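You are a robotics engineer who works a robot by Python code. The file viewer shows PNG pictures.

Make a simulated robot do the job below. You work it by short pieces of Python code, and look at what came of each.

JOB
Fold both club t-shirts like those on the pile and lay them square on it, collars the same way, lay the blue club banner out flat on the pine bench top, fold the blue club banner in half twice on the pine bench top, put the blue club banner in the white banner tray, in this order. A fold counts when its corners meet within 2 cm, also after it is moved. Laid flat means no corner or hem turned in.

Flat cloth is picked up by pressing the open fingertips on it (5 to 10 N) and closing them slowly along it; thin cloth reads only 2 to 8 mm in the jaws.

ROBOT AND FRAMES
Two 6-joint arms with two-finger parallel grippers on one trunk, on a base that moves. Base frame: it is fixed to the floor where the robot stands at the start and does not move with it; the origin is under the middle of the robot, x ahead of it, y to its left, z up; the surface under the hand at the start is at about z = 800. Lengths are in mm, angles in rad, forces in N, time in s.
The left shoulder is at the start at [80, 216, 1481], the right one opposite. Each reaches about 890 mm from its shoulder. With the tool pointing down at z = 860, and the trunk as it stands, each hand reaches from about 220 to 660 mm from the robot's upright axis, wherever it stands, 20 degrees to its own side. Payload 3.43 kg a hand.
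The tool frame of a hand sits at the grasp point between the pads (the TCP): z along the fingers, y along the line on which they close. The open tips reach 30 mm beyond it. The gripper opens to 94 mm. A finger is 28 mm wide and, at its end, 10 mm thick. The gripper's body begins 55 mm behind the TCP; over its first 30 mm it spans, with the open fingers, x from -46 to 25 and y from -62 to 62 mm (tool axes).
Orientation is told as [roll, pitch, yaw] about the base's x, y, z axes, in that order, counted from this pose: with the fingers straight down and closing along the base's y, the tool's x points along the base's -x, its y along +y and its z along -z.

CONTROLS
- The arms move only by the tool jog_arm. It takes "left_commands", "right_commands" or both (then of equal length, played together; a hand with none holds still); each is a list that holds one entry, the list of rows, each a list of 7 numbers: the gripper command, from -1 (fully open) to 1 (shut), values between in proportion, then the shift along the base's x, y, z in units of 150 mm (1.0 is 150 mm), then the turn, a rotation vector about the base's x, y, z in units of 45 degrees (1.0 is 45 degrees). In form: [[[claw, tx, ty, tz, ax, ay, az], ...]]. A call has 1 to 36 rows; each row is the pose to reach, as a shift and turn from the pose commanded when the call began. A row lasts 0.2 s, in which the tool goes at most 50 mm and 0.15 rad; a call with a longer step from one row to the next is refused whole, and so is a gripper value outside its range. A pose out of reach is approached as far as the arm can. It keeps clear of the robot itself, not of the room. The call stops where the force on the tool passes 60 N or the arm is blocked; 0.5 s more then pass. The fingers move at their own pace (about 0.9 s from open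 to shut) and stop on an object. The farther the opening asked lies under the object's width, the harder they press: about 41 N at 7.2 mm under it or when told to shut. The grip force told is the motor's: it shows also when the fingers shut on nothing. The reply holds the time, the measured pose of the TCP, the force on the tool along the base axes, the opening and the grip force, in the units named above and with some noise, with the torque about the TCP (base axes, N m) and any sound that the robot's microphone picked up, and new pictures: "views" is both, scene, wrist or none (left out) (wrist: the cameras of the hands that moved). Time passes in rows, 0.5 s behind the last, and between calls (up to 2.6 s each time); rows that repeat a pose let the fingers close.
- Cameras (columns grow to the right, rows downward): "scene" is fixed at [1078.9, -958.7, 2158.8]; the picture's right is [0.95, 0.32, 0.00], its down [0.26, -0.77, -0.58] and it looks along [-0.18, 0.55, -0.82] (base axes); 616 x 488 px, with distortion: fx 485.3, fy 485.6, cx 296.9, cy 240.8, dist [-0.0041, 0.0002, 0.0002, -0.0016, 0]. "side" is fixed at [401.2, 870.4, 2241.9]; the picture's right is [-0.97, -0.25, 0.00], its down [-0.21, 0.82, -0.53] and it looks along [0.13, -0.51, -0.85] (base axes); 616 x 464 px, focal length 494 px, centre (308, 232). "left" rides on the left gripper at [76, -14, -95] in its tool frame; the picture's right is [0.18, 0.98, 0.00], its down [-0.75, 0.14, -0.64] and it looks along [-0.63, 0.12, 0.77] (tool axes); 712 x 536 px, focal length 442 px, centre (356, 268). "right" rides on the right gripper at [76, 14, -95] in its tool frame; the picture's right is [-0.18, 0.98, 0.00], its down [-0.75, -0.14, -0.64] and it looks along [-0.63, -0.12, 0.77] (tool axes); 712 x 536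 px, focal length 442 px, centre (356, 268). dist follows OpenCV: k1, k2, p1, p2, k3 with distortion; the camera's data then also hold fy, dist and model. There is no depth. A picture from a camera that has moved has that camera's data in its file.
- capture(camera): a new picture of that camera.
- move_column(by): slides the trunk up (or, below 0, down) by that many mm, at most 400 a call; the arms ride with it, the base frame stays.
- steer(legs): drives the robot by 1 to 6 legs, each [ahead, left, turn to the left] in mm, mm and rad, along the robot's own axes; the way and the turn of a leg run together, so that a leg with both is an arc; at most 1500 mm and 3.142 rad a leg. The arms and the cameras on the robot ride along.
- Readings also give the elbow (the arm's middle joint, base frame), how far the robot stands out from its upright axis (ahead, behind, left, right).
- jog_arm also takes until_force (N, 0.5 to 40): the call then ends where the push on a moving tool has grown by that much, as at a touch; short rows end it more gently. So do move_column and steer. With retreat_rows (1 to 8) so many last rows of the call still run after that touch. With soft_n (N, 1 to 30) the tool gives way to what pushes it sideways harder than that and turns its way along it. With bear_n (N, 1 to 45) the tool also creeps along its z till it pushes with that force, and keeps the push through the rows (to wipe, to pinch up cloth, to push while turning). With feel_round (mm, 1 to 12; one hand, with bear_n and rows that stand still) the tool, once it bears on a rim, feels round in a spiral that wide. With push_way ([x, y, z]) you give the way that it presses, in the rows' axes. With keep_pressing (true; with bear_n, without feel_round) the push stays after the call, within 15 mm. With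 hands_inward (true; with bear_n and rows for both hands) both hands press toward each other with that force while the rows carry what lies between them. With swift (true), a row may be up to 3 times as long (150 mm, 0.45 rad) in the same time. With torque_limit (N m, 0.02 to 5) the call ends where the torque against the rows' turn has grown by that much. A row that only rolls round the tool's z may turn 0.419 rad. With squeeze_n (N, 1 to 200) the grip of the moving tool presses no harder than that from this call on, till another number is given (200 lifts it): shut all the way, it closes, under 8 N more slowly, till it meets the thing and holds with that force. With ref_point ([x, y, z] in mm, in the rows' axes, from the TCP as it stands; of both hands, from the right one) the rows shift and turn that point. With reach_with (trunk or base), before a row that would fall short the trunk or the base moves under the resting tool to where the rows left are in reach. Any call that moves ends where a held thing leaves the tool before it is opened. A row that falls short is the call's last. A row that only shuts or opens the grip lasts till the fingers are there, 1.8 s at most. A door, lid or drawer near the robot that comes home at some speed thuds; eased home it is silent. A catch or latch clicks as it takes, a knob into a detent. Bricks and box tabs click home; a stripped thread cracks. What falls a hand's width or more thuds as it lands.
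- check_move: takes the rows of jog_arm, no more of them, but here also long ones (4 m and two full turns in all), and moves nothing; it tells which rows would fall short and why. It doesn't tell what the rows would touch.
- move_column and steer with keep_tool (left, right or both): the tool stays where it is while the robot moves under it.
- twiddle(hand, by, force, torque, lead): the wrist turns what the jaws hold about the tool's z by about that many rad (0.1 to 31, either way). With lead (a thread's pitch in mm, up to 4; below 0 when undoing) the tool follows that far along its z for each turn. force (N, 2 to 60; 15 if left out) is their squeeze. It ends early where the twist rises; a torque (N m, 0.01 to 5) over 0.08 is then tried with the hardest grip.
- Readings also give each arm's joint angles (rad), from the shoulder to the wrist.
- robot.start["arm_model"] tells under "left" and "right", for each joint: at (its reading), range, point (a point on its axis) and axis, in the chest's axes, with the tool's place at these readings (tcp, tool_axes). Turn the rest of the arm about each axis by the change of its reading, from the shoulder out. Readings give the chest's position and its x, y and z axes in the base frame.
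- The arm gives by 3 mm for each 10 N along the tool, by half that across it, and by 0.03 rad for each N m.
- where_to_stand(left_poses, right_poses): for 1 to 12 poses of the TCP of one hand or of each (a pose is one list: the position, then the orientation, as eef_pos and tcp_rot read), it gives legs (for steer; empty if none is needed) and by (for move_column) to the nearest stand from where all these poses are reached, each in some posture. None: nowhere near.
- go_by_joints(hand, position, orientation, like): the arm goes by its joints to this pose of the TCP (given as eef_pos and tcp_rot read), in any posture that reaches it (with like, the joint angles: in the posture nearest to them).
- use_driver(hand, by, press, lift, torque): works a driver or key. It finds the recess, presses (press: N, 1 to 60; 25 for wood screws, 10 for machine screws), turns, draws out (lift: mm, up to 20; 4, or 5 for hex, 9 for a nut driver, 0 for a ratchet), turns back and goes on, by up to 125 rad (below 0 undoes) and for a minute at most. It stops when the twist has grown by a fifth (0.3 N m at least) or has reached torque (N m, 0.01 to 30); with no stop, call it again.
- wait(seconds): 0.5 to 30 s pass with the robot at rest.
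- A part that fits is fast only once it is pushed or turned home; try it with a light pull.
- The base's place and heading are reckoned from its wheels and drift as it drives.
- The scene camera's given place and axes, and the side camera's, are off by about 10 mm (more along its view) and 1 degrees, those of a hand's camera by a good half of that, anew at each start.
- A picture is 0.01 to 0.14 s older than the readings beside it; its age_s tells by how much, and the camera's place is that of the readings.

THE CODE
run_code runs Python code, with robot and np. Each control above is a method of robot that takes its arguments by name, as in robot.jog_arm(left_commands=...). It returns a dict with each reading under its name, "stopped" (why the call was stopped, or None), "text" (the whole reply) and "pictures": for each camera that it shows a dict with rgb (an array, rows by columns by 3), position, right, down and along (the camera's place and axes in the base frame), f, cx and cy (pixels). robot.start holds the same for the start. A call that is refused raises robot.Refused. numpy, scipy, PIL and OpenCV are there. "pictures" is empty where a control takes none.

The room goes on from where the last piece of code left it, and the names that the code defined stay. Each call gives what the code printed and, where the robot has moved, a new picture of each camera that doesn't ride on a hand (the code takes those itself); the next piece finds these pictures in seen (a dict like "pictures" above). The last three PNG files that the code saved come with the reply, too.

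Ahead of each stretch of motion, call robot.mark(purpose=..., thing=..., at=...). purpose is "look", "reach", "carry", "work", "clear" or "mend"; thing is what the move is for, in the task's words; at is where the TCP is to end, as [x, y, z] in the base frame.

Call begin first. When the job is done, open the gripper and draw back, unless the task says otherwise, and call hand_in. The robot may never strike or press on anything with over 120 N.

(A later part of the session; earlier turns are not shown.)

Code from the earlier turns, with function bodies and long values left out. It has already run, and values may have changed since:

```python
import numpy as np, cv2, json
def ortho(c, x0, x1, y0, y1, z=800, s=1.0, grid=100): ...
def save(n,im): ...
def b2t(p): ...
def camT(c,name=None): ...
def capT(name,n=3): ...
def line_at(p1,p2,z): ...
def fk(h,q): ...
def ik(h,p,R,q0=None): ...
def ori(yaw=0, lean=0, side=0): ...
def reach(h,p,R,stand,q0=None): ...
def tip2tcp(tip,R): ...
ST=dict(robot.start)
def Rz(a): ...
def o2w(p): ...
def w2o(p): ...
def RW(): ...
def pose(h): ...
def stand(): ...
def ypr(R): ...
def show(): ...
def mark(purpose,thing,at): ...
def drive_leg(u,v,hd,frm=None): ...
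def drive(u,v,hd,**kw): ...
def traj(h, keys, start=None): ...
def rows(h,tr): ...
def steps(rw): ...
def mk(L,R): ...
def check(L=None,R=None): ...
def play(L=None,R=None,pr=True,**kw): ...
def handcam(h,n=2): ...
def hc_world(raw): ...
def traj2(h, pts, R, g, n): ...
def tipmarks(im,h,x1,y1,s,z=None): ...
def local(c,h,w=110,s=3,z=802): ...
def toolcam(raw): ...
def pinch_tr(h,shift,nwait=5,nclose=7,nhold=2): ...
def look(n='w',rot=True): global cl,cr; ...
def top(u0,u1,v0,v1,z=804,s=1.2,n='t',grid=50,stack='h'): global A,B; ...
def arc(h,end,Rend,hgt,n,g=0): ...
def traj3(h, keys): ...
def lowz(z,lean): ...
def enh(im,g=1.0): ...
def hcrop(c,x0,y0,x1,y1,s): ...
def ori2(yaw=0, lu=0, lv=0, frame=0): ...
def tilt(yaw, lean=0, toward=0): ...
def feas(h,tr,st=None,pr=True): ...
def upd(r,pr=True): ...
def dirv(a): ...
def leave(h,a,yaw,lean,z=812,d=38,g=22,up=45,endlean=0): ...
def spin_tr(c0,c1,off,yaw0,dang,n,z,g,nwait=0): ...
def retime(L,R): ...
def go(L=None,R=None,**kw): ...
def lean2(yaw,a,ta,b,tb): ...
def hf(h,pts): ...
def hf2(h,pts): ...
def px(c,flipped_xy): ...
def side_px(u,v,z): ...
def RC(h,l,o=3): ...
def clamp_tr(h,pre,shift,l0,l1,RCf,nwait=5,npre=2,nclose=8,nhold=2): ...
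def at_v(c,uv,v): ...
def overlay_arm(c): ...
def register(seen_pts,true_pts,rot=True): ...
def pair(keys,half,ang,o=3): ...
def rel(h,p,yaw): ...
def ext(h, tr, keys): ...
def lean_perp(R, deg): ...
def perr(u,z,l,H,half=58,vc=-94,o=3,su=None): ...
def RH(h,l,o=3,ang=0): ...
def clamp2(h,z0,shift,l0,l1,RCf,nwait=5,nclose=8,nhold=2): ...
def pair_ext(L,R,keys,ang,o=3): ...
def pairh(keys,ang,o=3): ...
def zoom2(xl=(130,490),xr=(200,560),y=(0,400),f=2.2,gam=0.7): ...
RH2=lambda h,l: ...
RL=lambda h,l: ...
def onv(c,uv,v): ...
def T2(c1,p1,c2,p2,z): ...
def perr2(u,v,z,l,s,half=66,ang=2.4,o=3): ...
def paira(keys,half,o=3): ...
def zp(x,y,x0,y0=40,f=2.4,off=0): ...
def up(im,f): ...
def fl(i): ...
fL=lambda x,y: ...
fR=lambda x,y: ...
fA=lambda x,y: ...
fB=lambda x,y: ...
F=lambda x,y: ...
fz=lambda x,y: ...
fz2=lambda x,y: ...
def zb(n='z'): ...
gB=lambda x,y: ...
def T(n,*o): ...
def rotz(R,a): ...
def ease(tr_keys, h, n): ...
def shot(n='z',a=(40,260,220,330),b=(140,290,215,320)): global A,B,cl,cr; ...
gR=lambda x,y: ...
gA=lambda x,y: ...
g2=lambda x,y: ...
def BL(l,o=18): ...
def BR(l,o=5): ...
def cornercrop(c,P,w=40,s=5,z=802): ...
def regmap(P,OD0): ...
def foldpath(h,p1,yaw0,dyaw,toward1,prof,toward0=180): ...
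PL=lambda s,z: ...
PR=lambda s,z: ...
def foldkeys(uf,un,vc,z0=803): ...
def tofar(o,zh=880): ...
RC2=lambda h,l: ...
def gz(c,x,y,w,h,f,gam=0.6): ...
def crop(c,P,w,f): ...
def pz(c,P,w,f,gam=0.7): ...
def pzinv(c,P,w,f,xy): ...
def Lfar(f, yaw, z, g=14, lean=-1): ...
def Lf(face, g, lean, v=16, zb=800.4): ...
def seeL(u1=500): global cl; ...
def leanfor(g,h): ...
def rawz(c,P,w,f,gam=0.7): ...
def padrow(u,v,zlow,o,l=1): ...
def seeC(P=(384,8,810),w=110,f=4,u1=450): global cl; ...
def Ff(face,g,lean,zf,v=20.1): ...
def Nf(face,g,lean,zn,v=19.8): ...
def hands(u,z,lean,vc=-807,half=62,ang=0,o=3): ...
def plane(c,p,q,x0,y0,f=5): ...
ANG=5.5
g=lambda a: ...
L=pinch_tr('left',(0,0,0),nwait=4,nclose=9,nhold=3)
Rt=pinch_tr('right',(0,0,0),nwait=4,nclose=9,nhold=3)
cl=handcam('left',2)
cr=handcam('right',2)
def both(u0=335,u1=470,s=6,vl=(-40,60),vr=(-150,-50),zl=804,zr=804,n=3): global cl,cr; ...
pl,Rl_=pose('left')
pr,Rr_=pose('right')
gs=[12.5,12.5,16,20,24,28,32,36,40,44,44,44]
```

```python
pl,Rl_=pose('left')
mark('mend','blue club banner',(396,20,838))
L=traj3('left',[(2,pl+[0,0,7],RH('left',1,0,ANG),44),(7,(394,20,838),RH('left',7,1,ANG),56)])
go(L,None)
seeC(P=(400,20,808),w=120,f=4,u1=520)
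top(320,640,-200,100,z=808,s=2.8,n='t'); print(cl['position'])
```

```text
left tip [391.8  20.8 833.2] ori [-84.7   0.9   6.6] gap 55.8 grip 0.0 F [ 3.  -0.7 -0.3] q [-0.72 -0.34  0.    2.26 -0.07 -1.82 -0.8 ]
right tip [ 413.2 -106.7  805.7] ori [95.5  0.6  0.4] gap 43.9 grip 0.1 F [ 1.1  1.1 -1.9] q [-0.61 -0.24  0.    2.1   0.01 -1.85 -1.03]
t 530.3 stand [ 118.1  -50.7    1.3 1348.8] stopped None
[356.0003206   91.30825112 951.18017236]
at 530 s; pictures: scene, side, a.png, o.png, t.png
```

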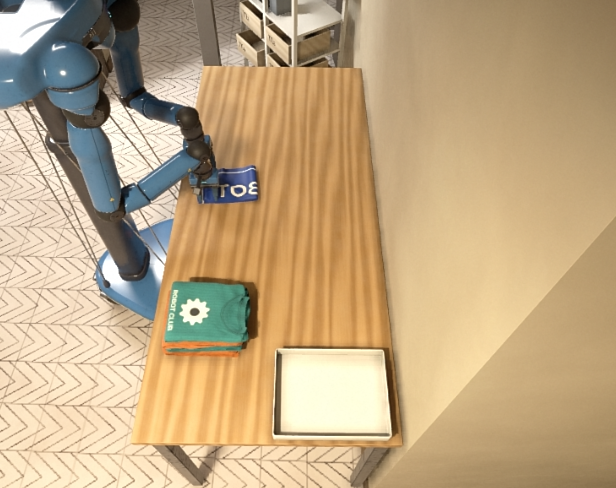

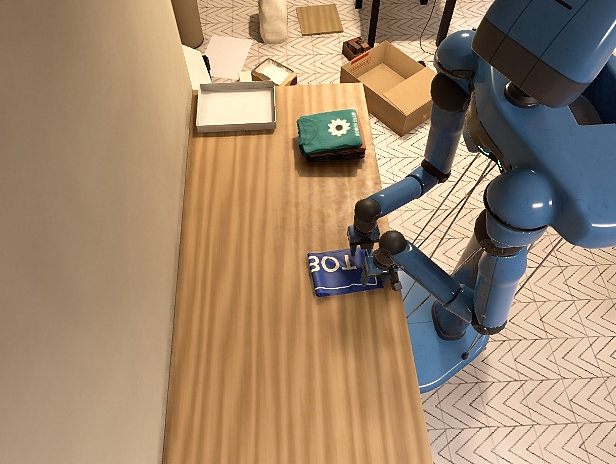

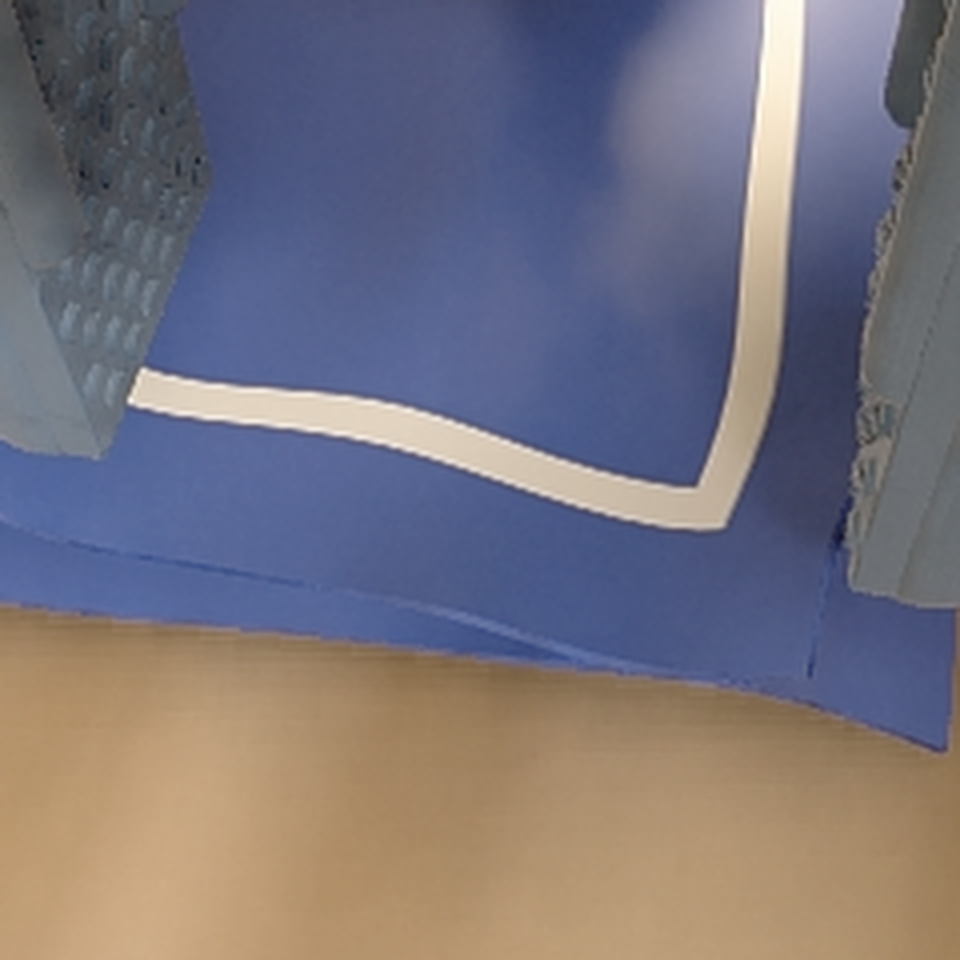

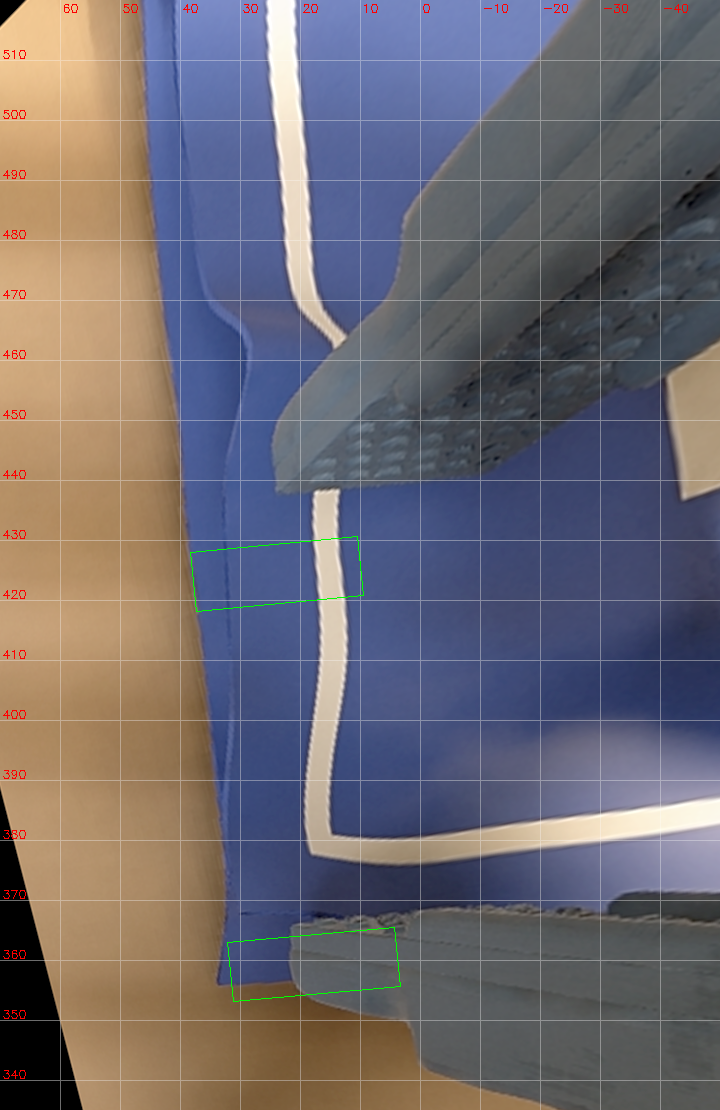

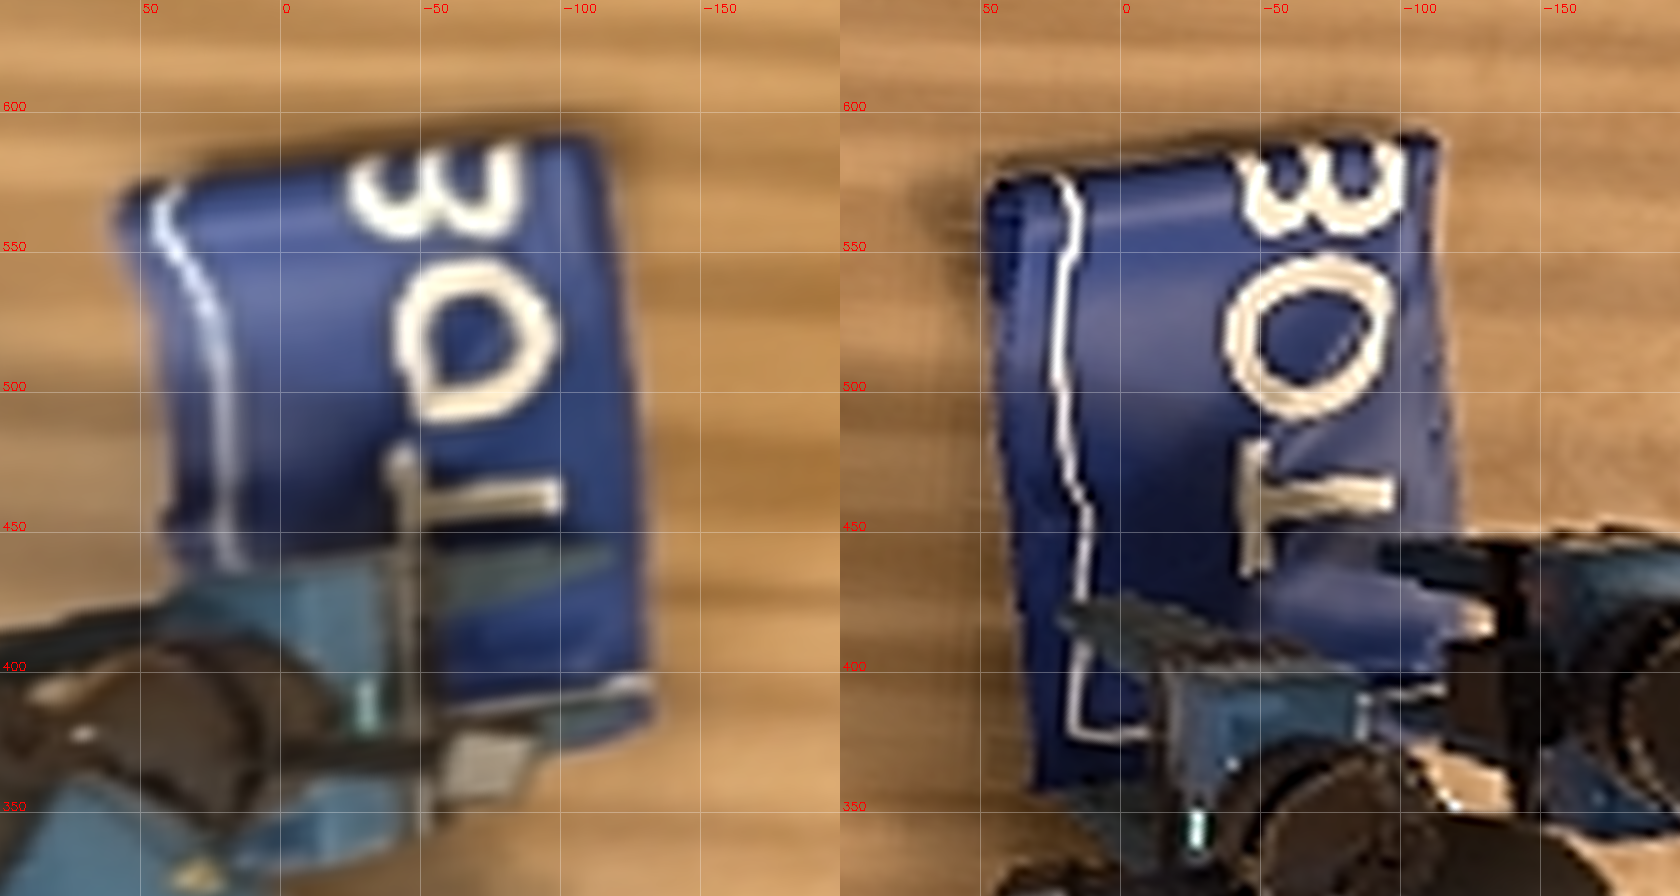

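```python
def chk(L,R):
    r=robot.check_move(**mk(L,R)); return r['text']
def two(keys,vc=-44,half=63,ang=0,o=0,du=0):
    return [[(np.array([u+du,vc,z])+sg*half*dirv(90+ang),RH(h,l,o,ang),g) for u,z,l,g in keys] for h,sg in(('left',1),('right',-1))]
seq=[(400,830,3,44),(400,805,0,44),(312,805,0,44),(300,835,10,50),(275,835,45,60),(265,815,70,60),(270,803,82,60),(298,803,82,60),(298,803,82,0),(320,880,65,0),(370,980,50,0),(400,1080,50,0),(420,1140,55,0)]
for du in (160,200,240,280,320):
    for o in (0,5):
        L,Rt=two(seq,du=du,o=o); print(du,o,chk(L,Rt)[:420].replace('\n',' | '))
```

```text
160 0 left hand would fall short: row 6, 7, 8, 9, 10, 12, 13 (row 6: the arm would meet the robot's body; short by 36.0 mm and 0.471 rad; the last pose is in reach with the trunk moved by 50.0 mm; with reach_with the robot looks for a place from which the rows are in reach) | right hand would fall short: row 5, 6, 7, 8, 9, 10, 13 (row 5: the arm would meet the robot's body; short by 4.0 mm and 0.052 rad; the last pose is in 
160 5 left hand would fall short: row 6, 7, 8, 9, 10, 12, 13 (row 6: the arm would meet the robot's body; short by 33.0 mm and 0.401 rad; the last pose is in reach with the trunk moved by 100.0 mm; with reach_with the robot looks for a place from which the rows are in reach) | right hand would fall short: row 6, 7, 8, 9, 10, 12, 13 (row 6: the arm would meet the robot's body; short by 36.0 mm and 0.454 rad; the last pose is 
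200 0 left hand would fall short: row 6, 7, 8, 9 (row 6: the arm would meet the robot's body; short by 19.0 mm and 0.227 rad; another posture of the arm reaches the last pose; with reach_with the robot looks for a place from which the rows are in reach) | right hand would fall short: row 6, 7, 8, 9, 10 (row 6: the arm would meet the robot's body; short by 23.0 mm and 0.279 rad; another posture of the arm reaches the last pos
200 5 left hand would fall short: row 6, 7, 8, 9 (row 6: the arm would meet the robot's body; short by 12.0 mm and 0.14 rad; another posture of the arm reaches the last pose; with reach_with the robot looks for a place from which the rows are in reach) | right hand would fall short: row 6, 7, 8, 9 (row 6: the arm would meet the robot's body; short by 17.0 mm and 0.192 rad; another posture of the arm reaches the last pose; wi
240 0 right hand would fall short: row 7 (row 7: the arm would meet the robot's body; short by 12.0 mm and 0.14 rad; another posture of the arm reaches the last pose; with reach_with the robot looks for a place from which the rows are in reach)
240 5 every row is in reach
280 0 every row is in reach
280 5 every row is in reach
320 0 every row is in reach
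320 5 every row is in reach
at 530 s; pictures: scene, side
```

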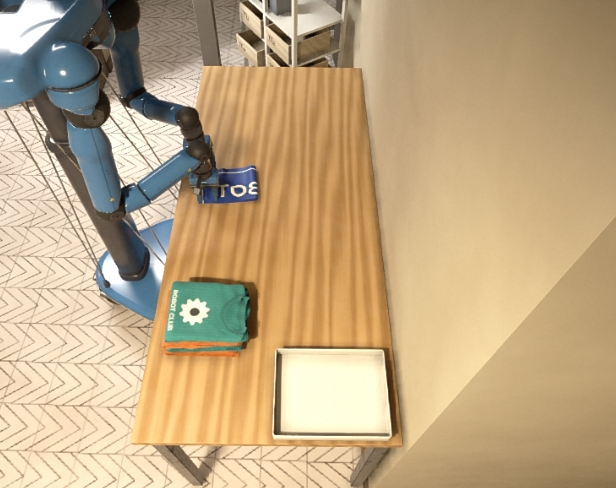

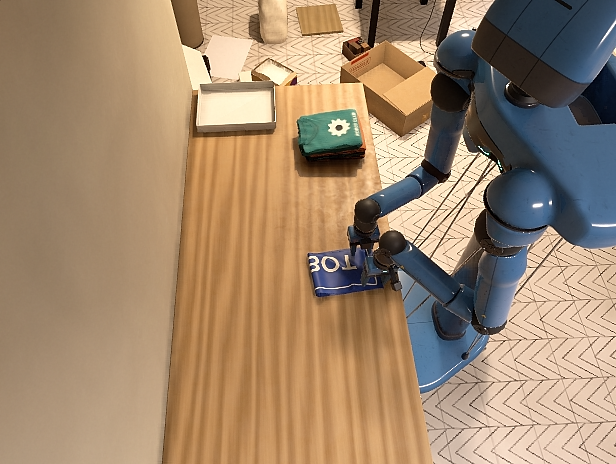

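```python
A=capT('scene',2);B=capT('side',2)
save('t',np.hstack([ortho(A,-800,300,-1000,500,z=0,s=0.5,grid=100),ortho(B,-800,300,-1000,500,z=0,s=0.5,grid=100)]))
both(280,420,6,vl=(-60,60),vr=(-160,-40),zl=800.4,zr=800.4)
C0=(cl,cr)
```

```text
at 530 s; pictures: t.png, o.png, w.png
```

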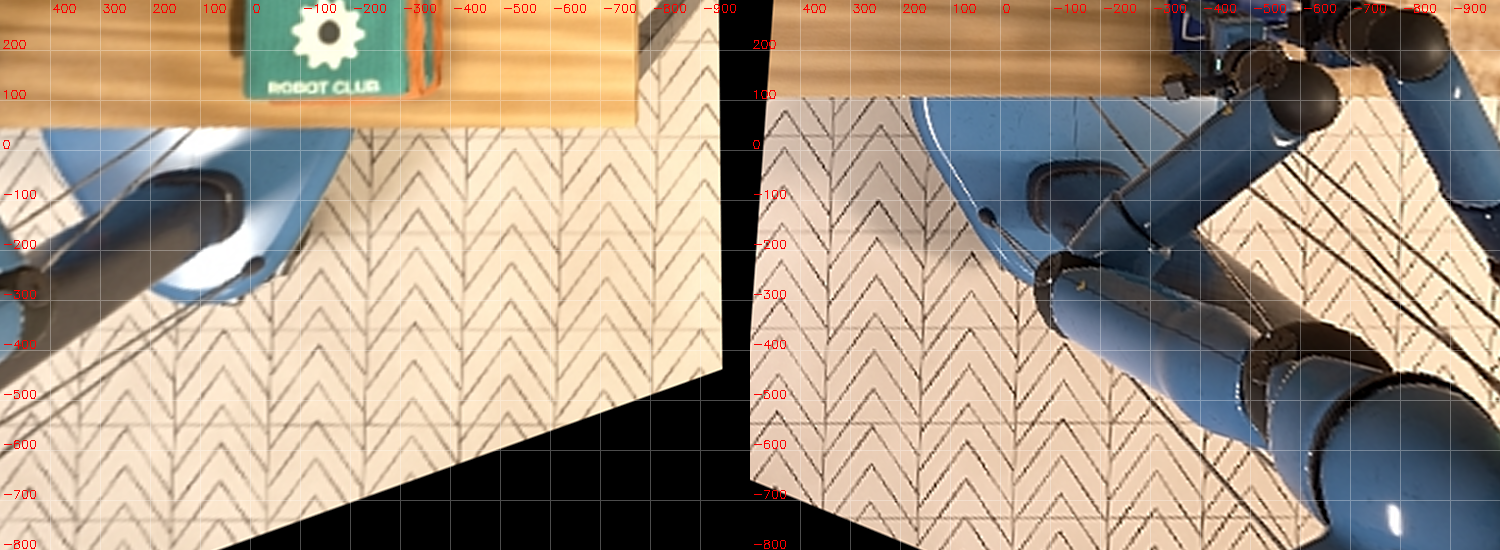

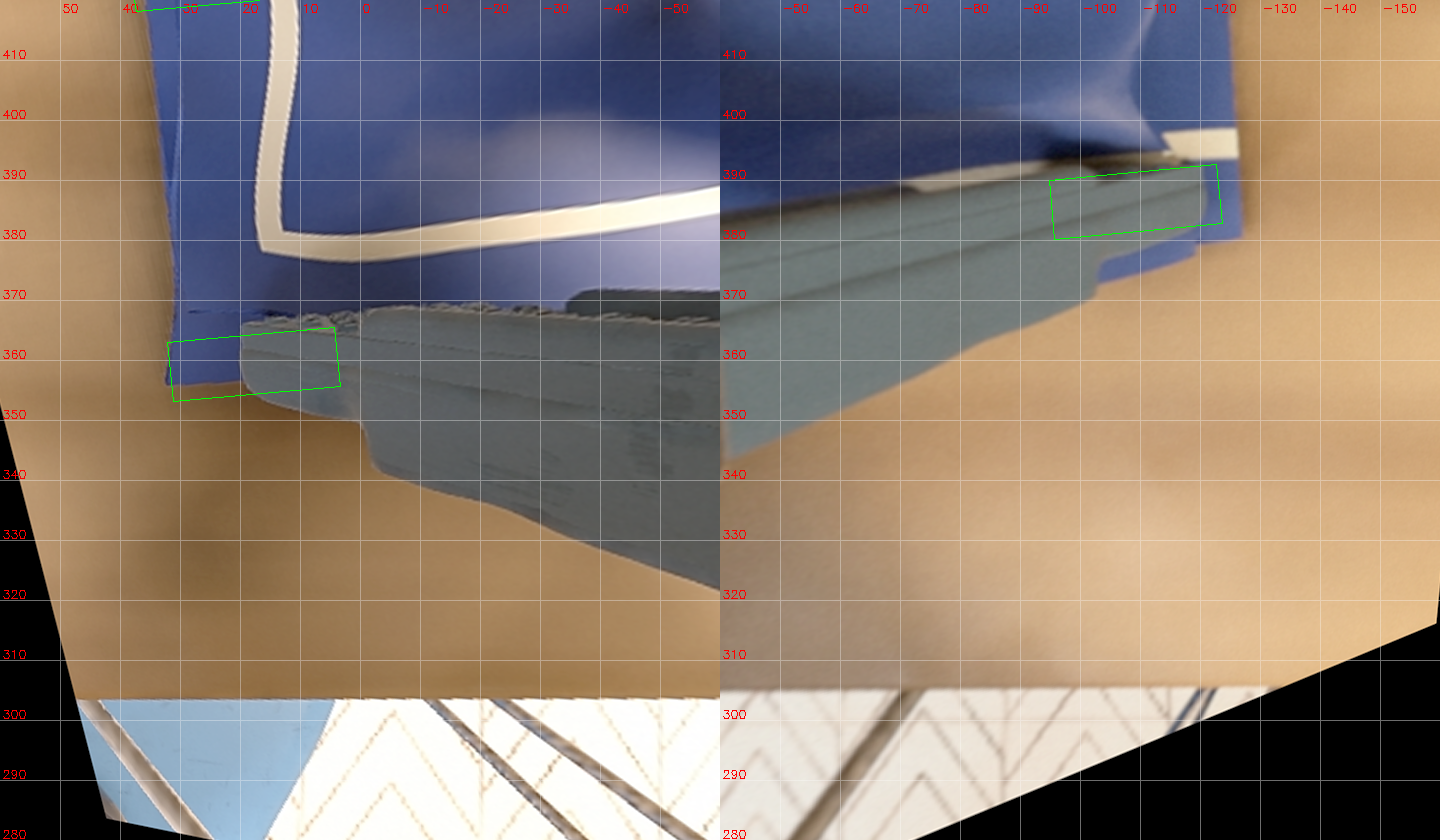

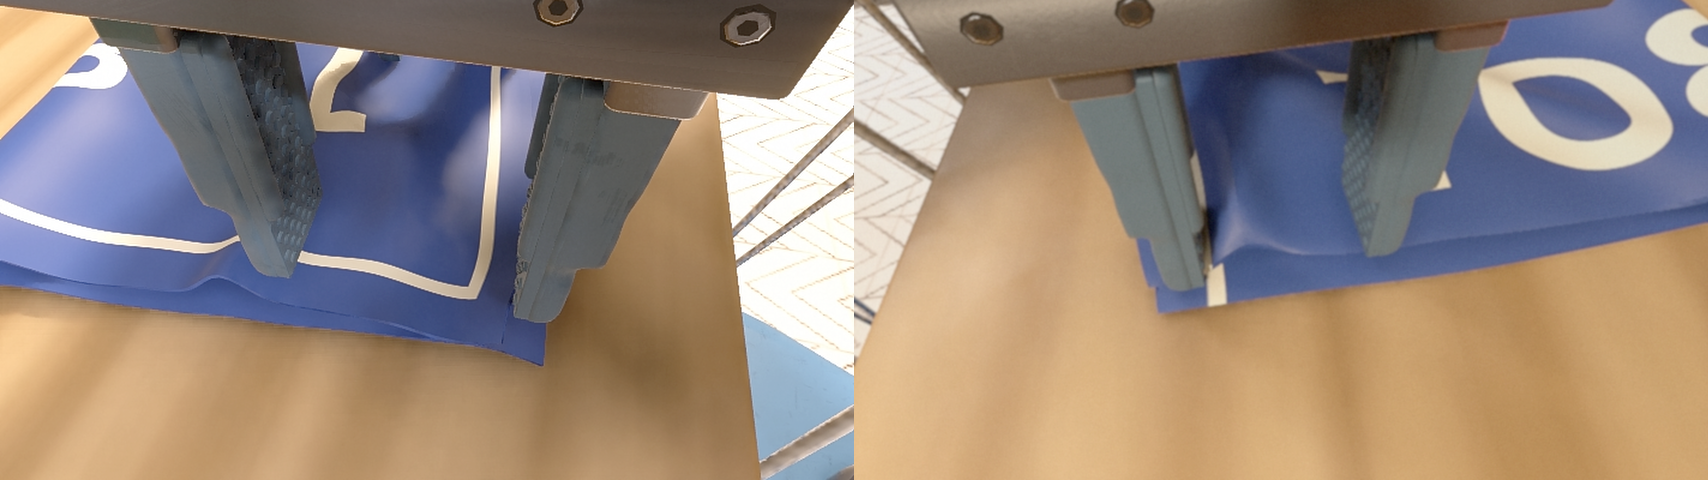

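```python
pr,Rr_=pose('right')
mark('reach','blue club banner',(412,-106,832))
go(None,ease(((412,-106,832),RH('right',5,0,ANG),44),'right',4))
r=drive(-172,-47,1.3,keep_tool='both'); show(); print(r['text'][:300])
both(280,440,5.5,vl=(-60,60),vr=(-160,-40),zl=800.4,zr=800.4)
```

```text
left tip [391.8  20.9 833.2] ori [-84.7   0.9   6.6] gap 55.8 grip 0.1 F [ 3.  -0.7 -0.3] q [-0.72 -0.34  0.    2.26 -0.07 -1.82 -0.8 ]
right tip [ 411.6 -106.8  826.6] ori [95.5 -0.2 -5.2] gap 43.9 grip 0.0 F [ 1.3 -0.8 -0.7] q [-0.67 -0.29  0.    2.19 -0.06 -1.83 -0.99]
t 532.1 stand [ 118.1  -50.7    1.3 1348.8] stopped None
left tip [393.6  20.3 833.4] ori [-84.9   0.9   7. ] gap 55.8 grip 0.0 F [1.4 0.  0.4] q [-0.33  0.37  0.    1.44 -0.03 -1.7  -1.18]
right tip [ 413.2 -107.8  826.7] ori [95.2 -0.2 -5.2] gap 43.9 grip 0.0 F [ 1.6  0.9 -0.2] q [-0.29  0.43  0.    1.34 -0.02 -1.68 -1.36]
t 538.4 stand [-170.7  -46.8    1.1 1348.8] stopped None
clock: 538.4
left_eef_pos: [373.1, 124.1, 863.2]
left_tcp_rot: [0.122, -0.016, -1.215]
left_contact_force: [1.3, 0.4, 0.4]
left_ft_torque: [0.09, -0.05, -0.08]
left_finger_gap: 55.8
left_grasp_force: 0.0
left_joint angles: [-0.333, 0.374, 0.0, 1.443, -0.033, -1.7, -1.175]
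left_elbow: [32.0, 133.0, 1
at 538 s; pictures: scene, side, o.png, w.png
```

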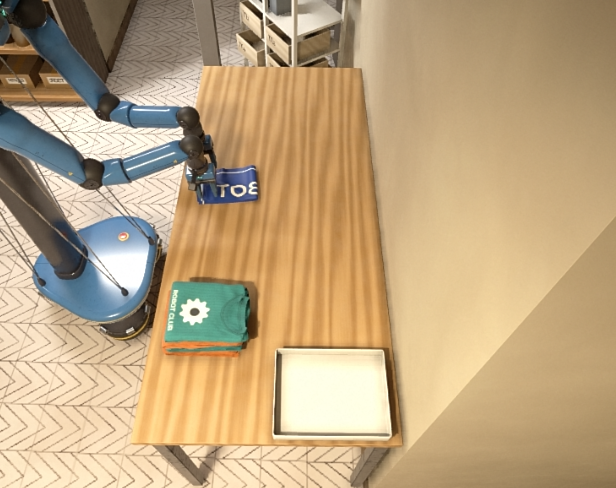

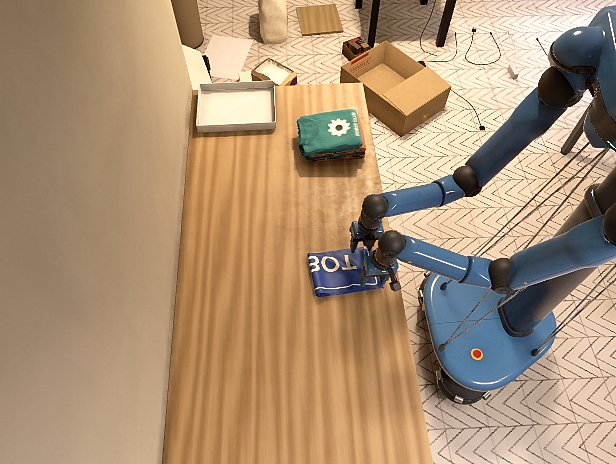

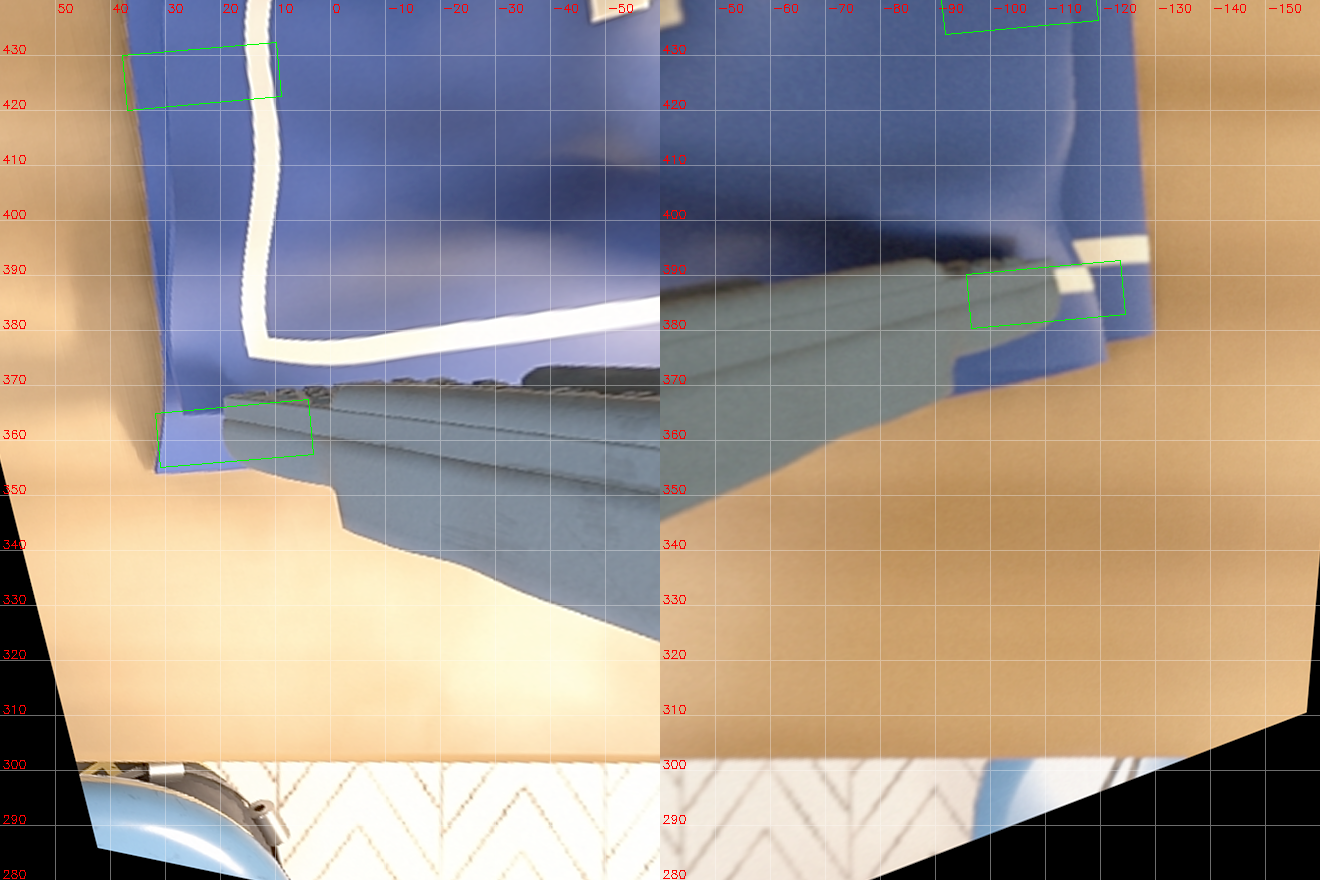

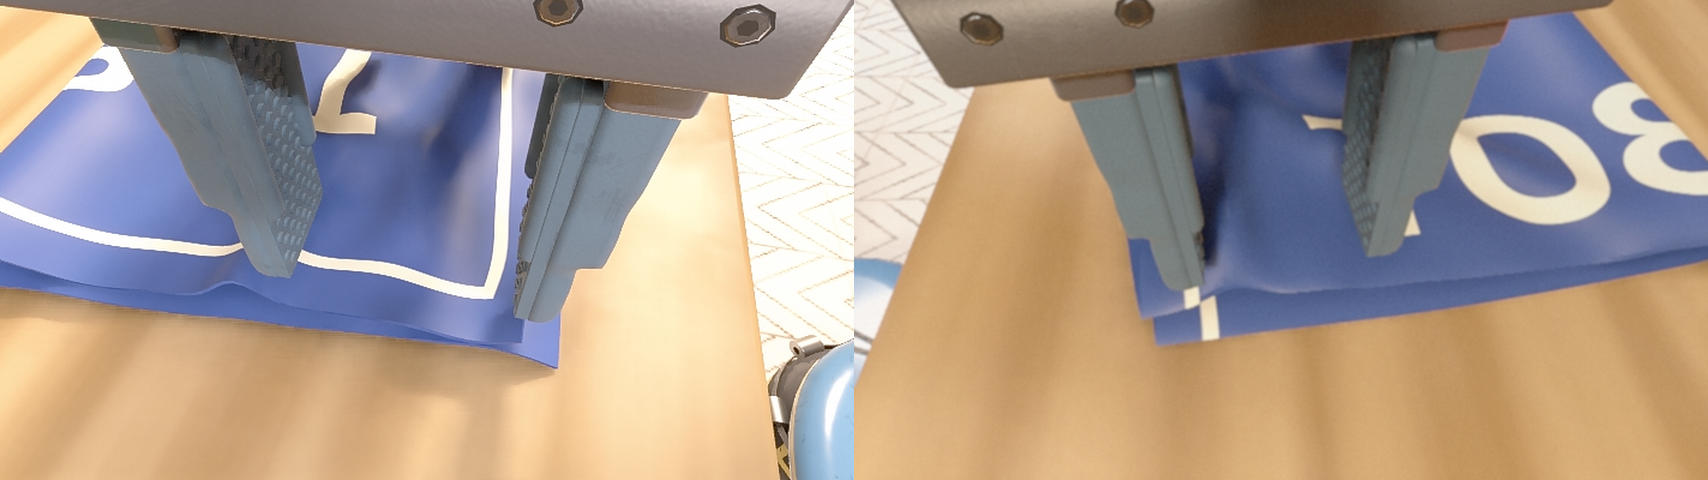

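```python
mark('work','blue club banner',(309,16.5,805))
PL=np.array([398,16.5]); PR=np.array([410.5,-106.0])
L=traj3('left',[(4,(*PL,812),RH('left',1,0,ANG),44),(7,(*PL,803.4),RH('left',0,0,ANG),44),(9,(*PL,803.4),RH('left',0,0,ANG),44)])
Rt=traj3('right',[(4,(*PR,811),RH('right',1,0,ANG),44),(7,(*PR,802.8),RH('right',0,0,ANG),44),(9,(*PR,802.8),RH('right',0,0,ANG),44)])
go(L,Rt)
fl,fr=ST['left_mean force'][2],ST['right_mean force'][2]
both(300,440,5.5,vl=(-50,60),vr=(-150,-40),zl=803,zr=803); C1=(cl,cr)
if 3<fl<11 and 3<fr<11:
    pl,_=pose('left'); pr,_=pose('right')
    go(ease((pl+[-20,0,0],RH('left',0,0,ANG-1),44),'left',5),ease((pr+[-22,0,0],RH('right',0,0,ANG-1),44),'right',5))
    both(300,440,5.5,vl=(-50,60),vr=(-150,-40),zl=803,zr=803)
    save('a',np.vstack([np.hstack([gz(c[0],150,150,350,200,2.2,0.7),gz(c[1],150,150,350,200,2.2,0.7)]) for c in (C1,(cl,cr))]))
```

```text
| left_mean force: [1.6, 1.53, 3.35] | right_mean force: [0.4, 0.29, 1.92]
left tip [398.2  16.3 805.1] ori [-84.4  -0.1   0. ] gap 43.6 grip 0.7 F [1.7 1.1 3.4] q [-0.32  0.47  0.    1.2  -0.   -1.68 -1.17]
right tip [ 410.3 -106.4  804.8] ori [95.7  0.2 -0.2] gap 43.9 grip 0.1 F [0.3 0.4 2. ] q [-0.28  0.48  0.    1.19  0.   -1.67 -1.37]
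t 540.3 stand [-170.7  -46.8    1.1 1348.9] stopped None
at 540 s; pictures: scene, side, o.png, w.png
```

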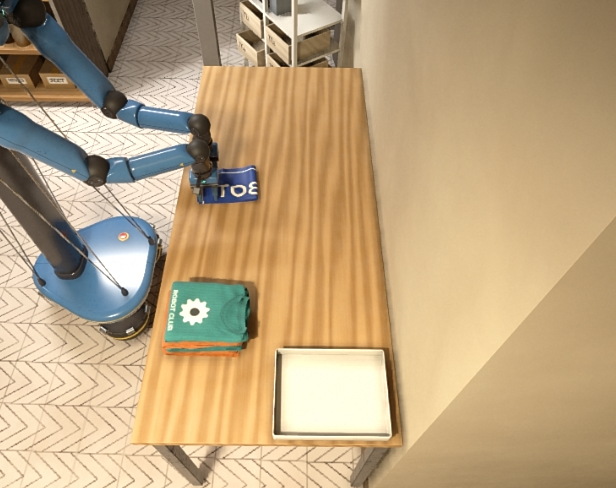

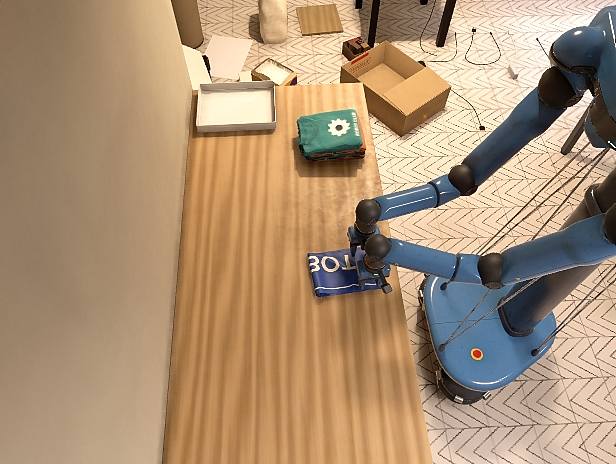

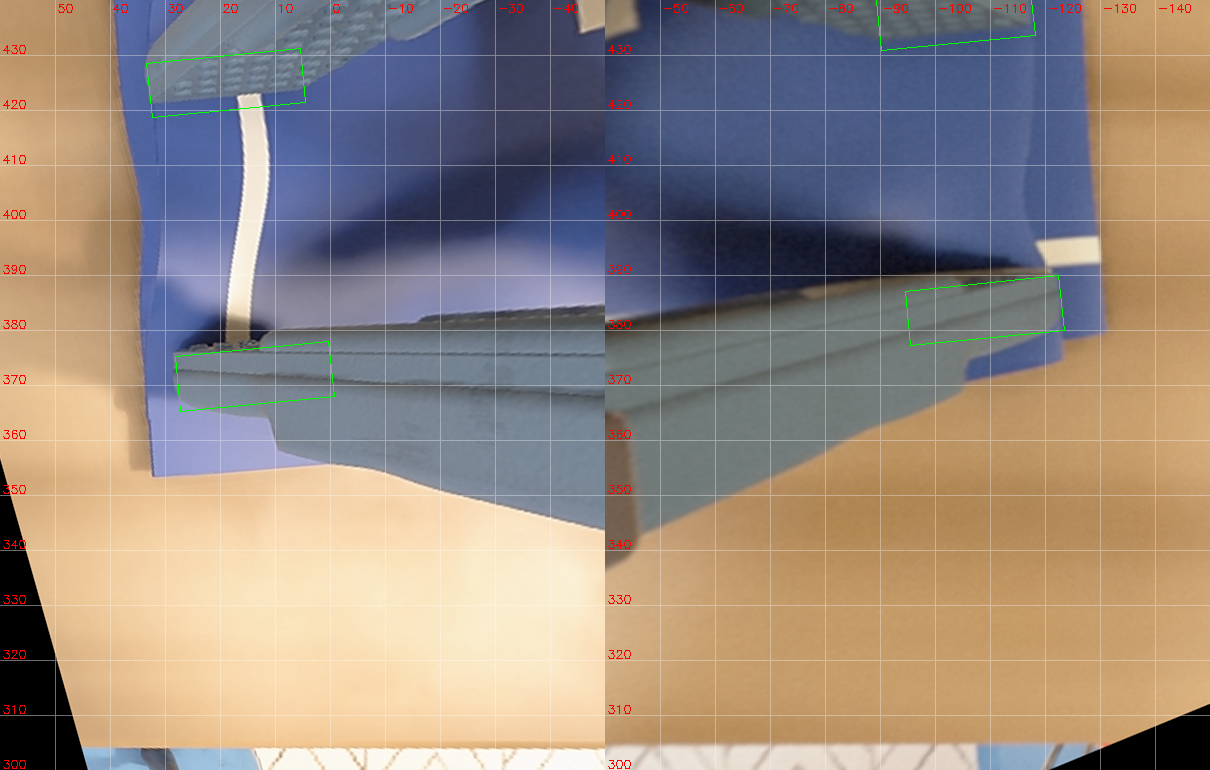

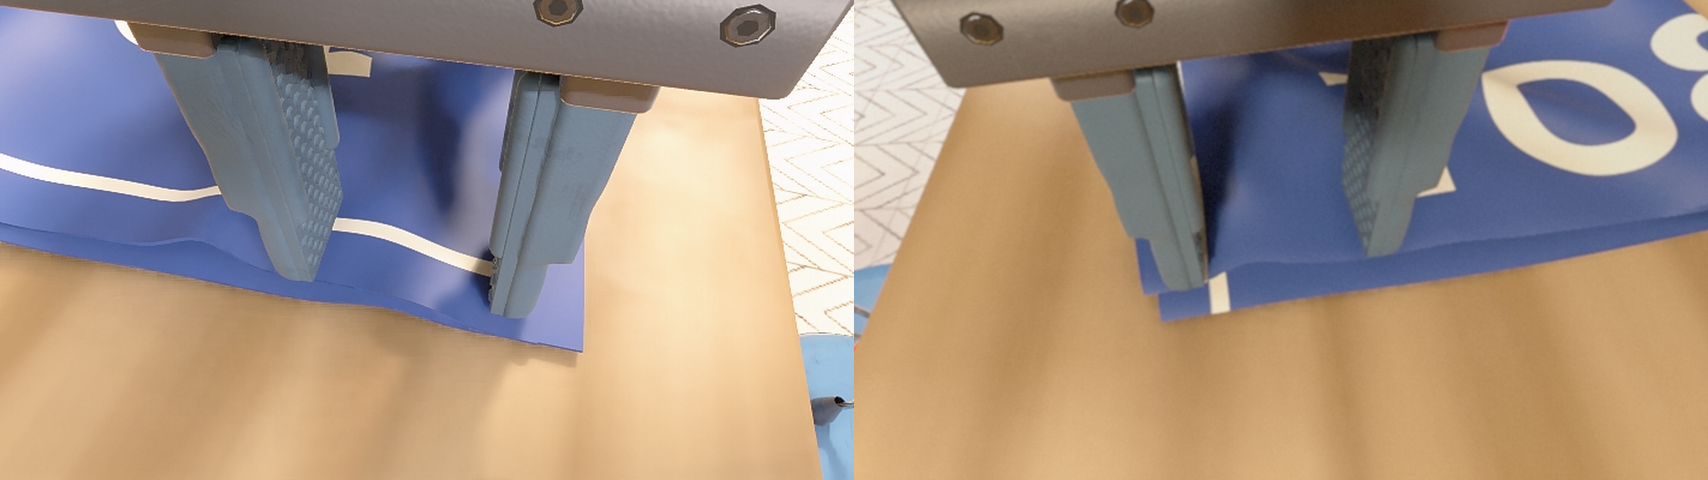

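```python
pl,_=pose('left'); pr,_=pose('right')
L=traj3('left',[(2,pl+[0,0,-1.2],RH('left',0,0,ANG),44),(7,pl+[-20,0,-1.2],RH('left',0,0,ANG-1),44)])
Rt=traj3('right',[(2,pr+[0,0,-1.6],RH('right',0,0,ANG),44),(7,pr+[-22,0,-1.6],RH('right',0,0,ANG-1),44)])
go(L,Rt)
both(300,440,5.5,vl=(-50,60),vr=(-150,-40),zl=803,zr=803)
save('w',np.vstack([np.hstack([gz(c[0],150,130,400,200,2,0.7),gz(c[1],150,130,400,200,2,0.7)]) for c in (C1,(cl,cr))]))
top(280,640,-200,100,z=808,s=2.4,n='t')
```

```text
left tip [379.4  16.7 804.9] ori [-85.3  -0.    0.4] gap 43.6 grip 0.0 F [ 2.5 -0.6  3.9] q [-0.33  0.41  0.    1.3  -0.   -1.71 -1.18]
right tip [ 389.4 -105.7  804.4] ori [94.3 -0.   0.3] gap 43.6 grip 0.1 F [2.3 0.1 5.7] q [-0.29  0.43  0.    1.28  0.   -1.71 -1.33]
t 542.3 stand [-170.7  -46.8    1.1 1348.8] stopped None
at 542 s; pictures: scene, side, o.png, w.png, t.png
```

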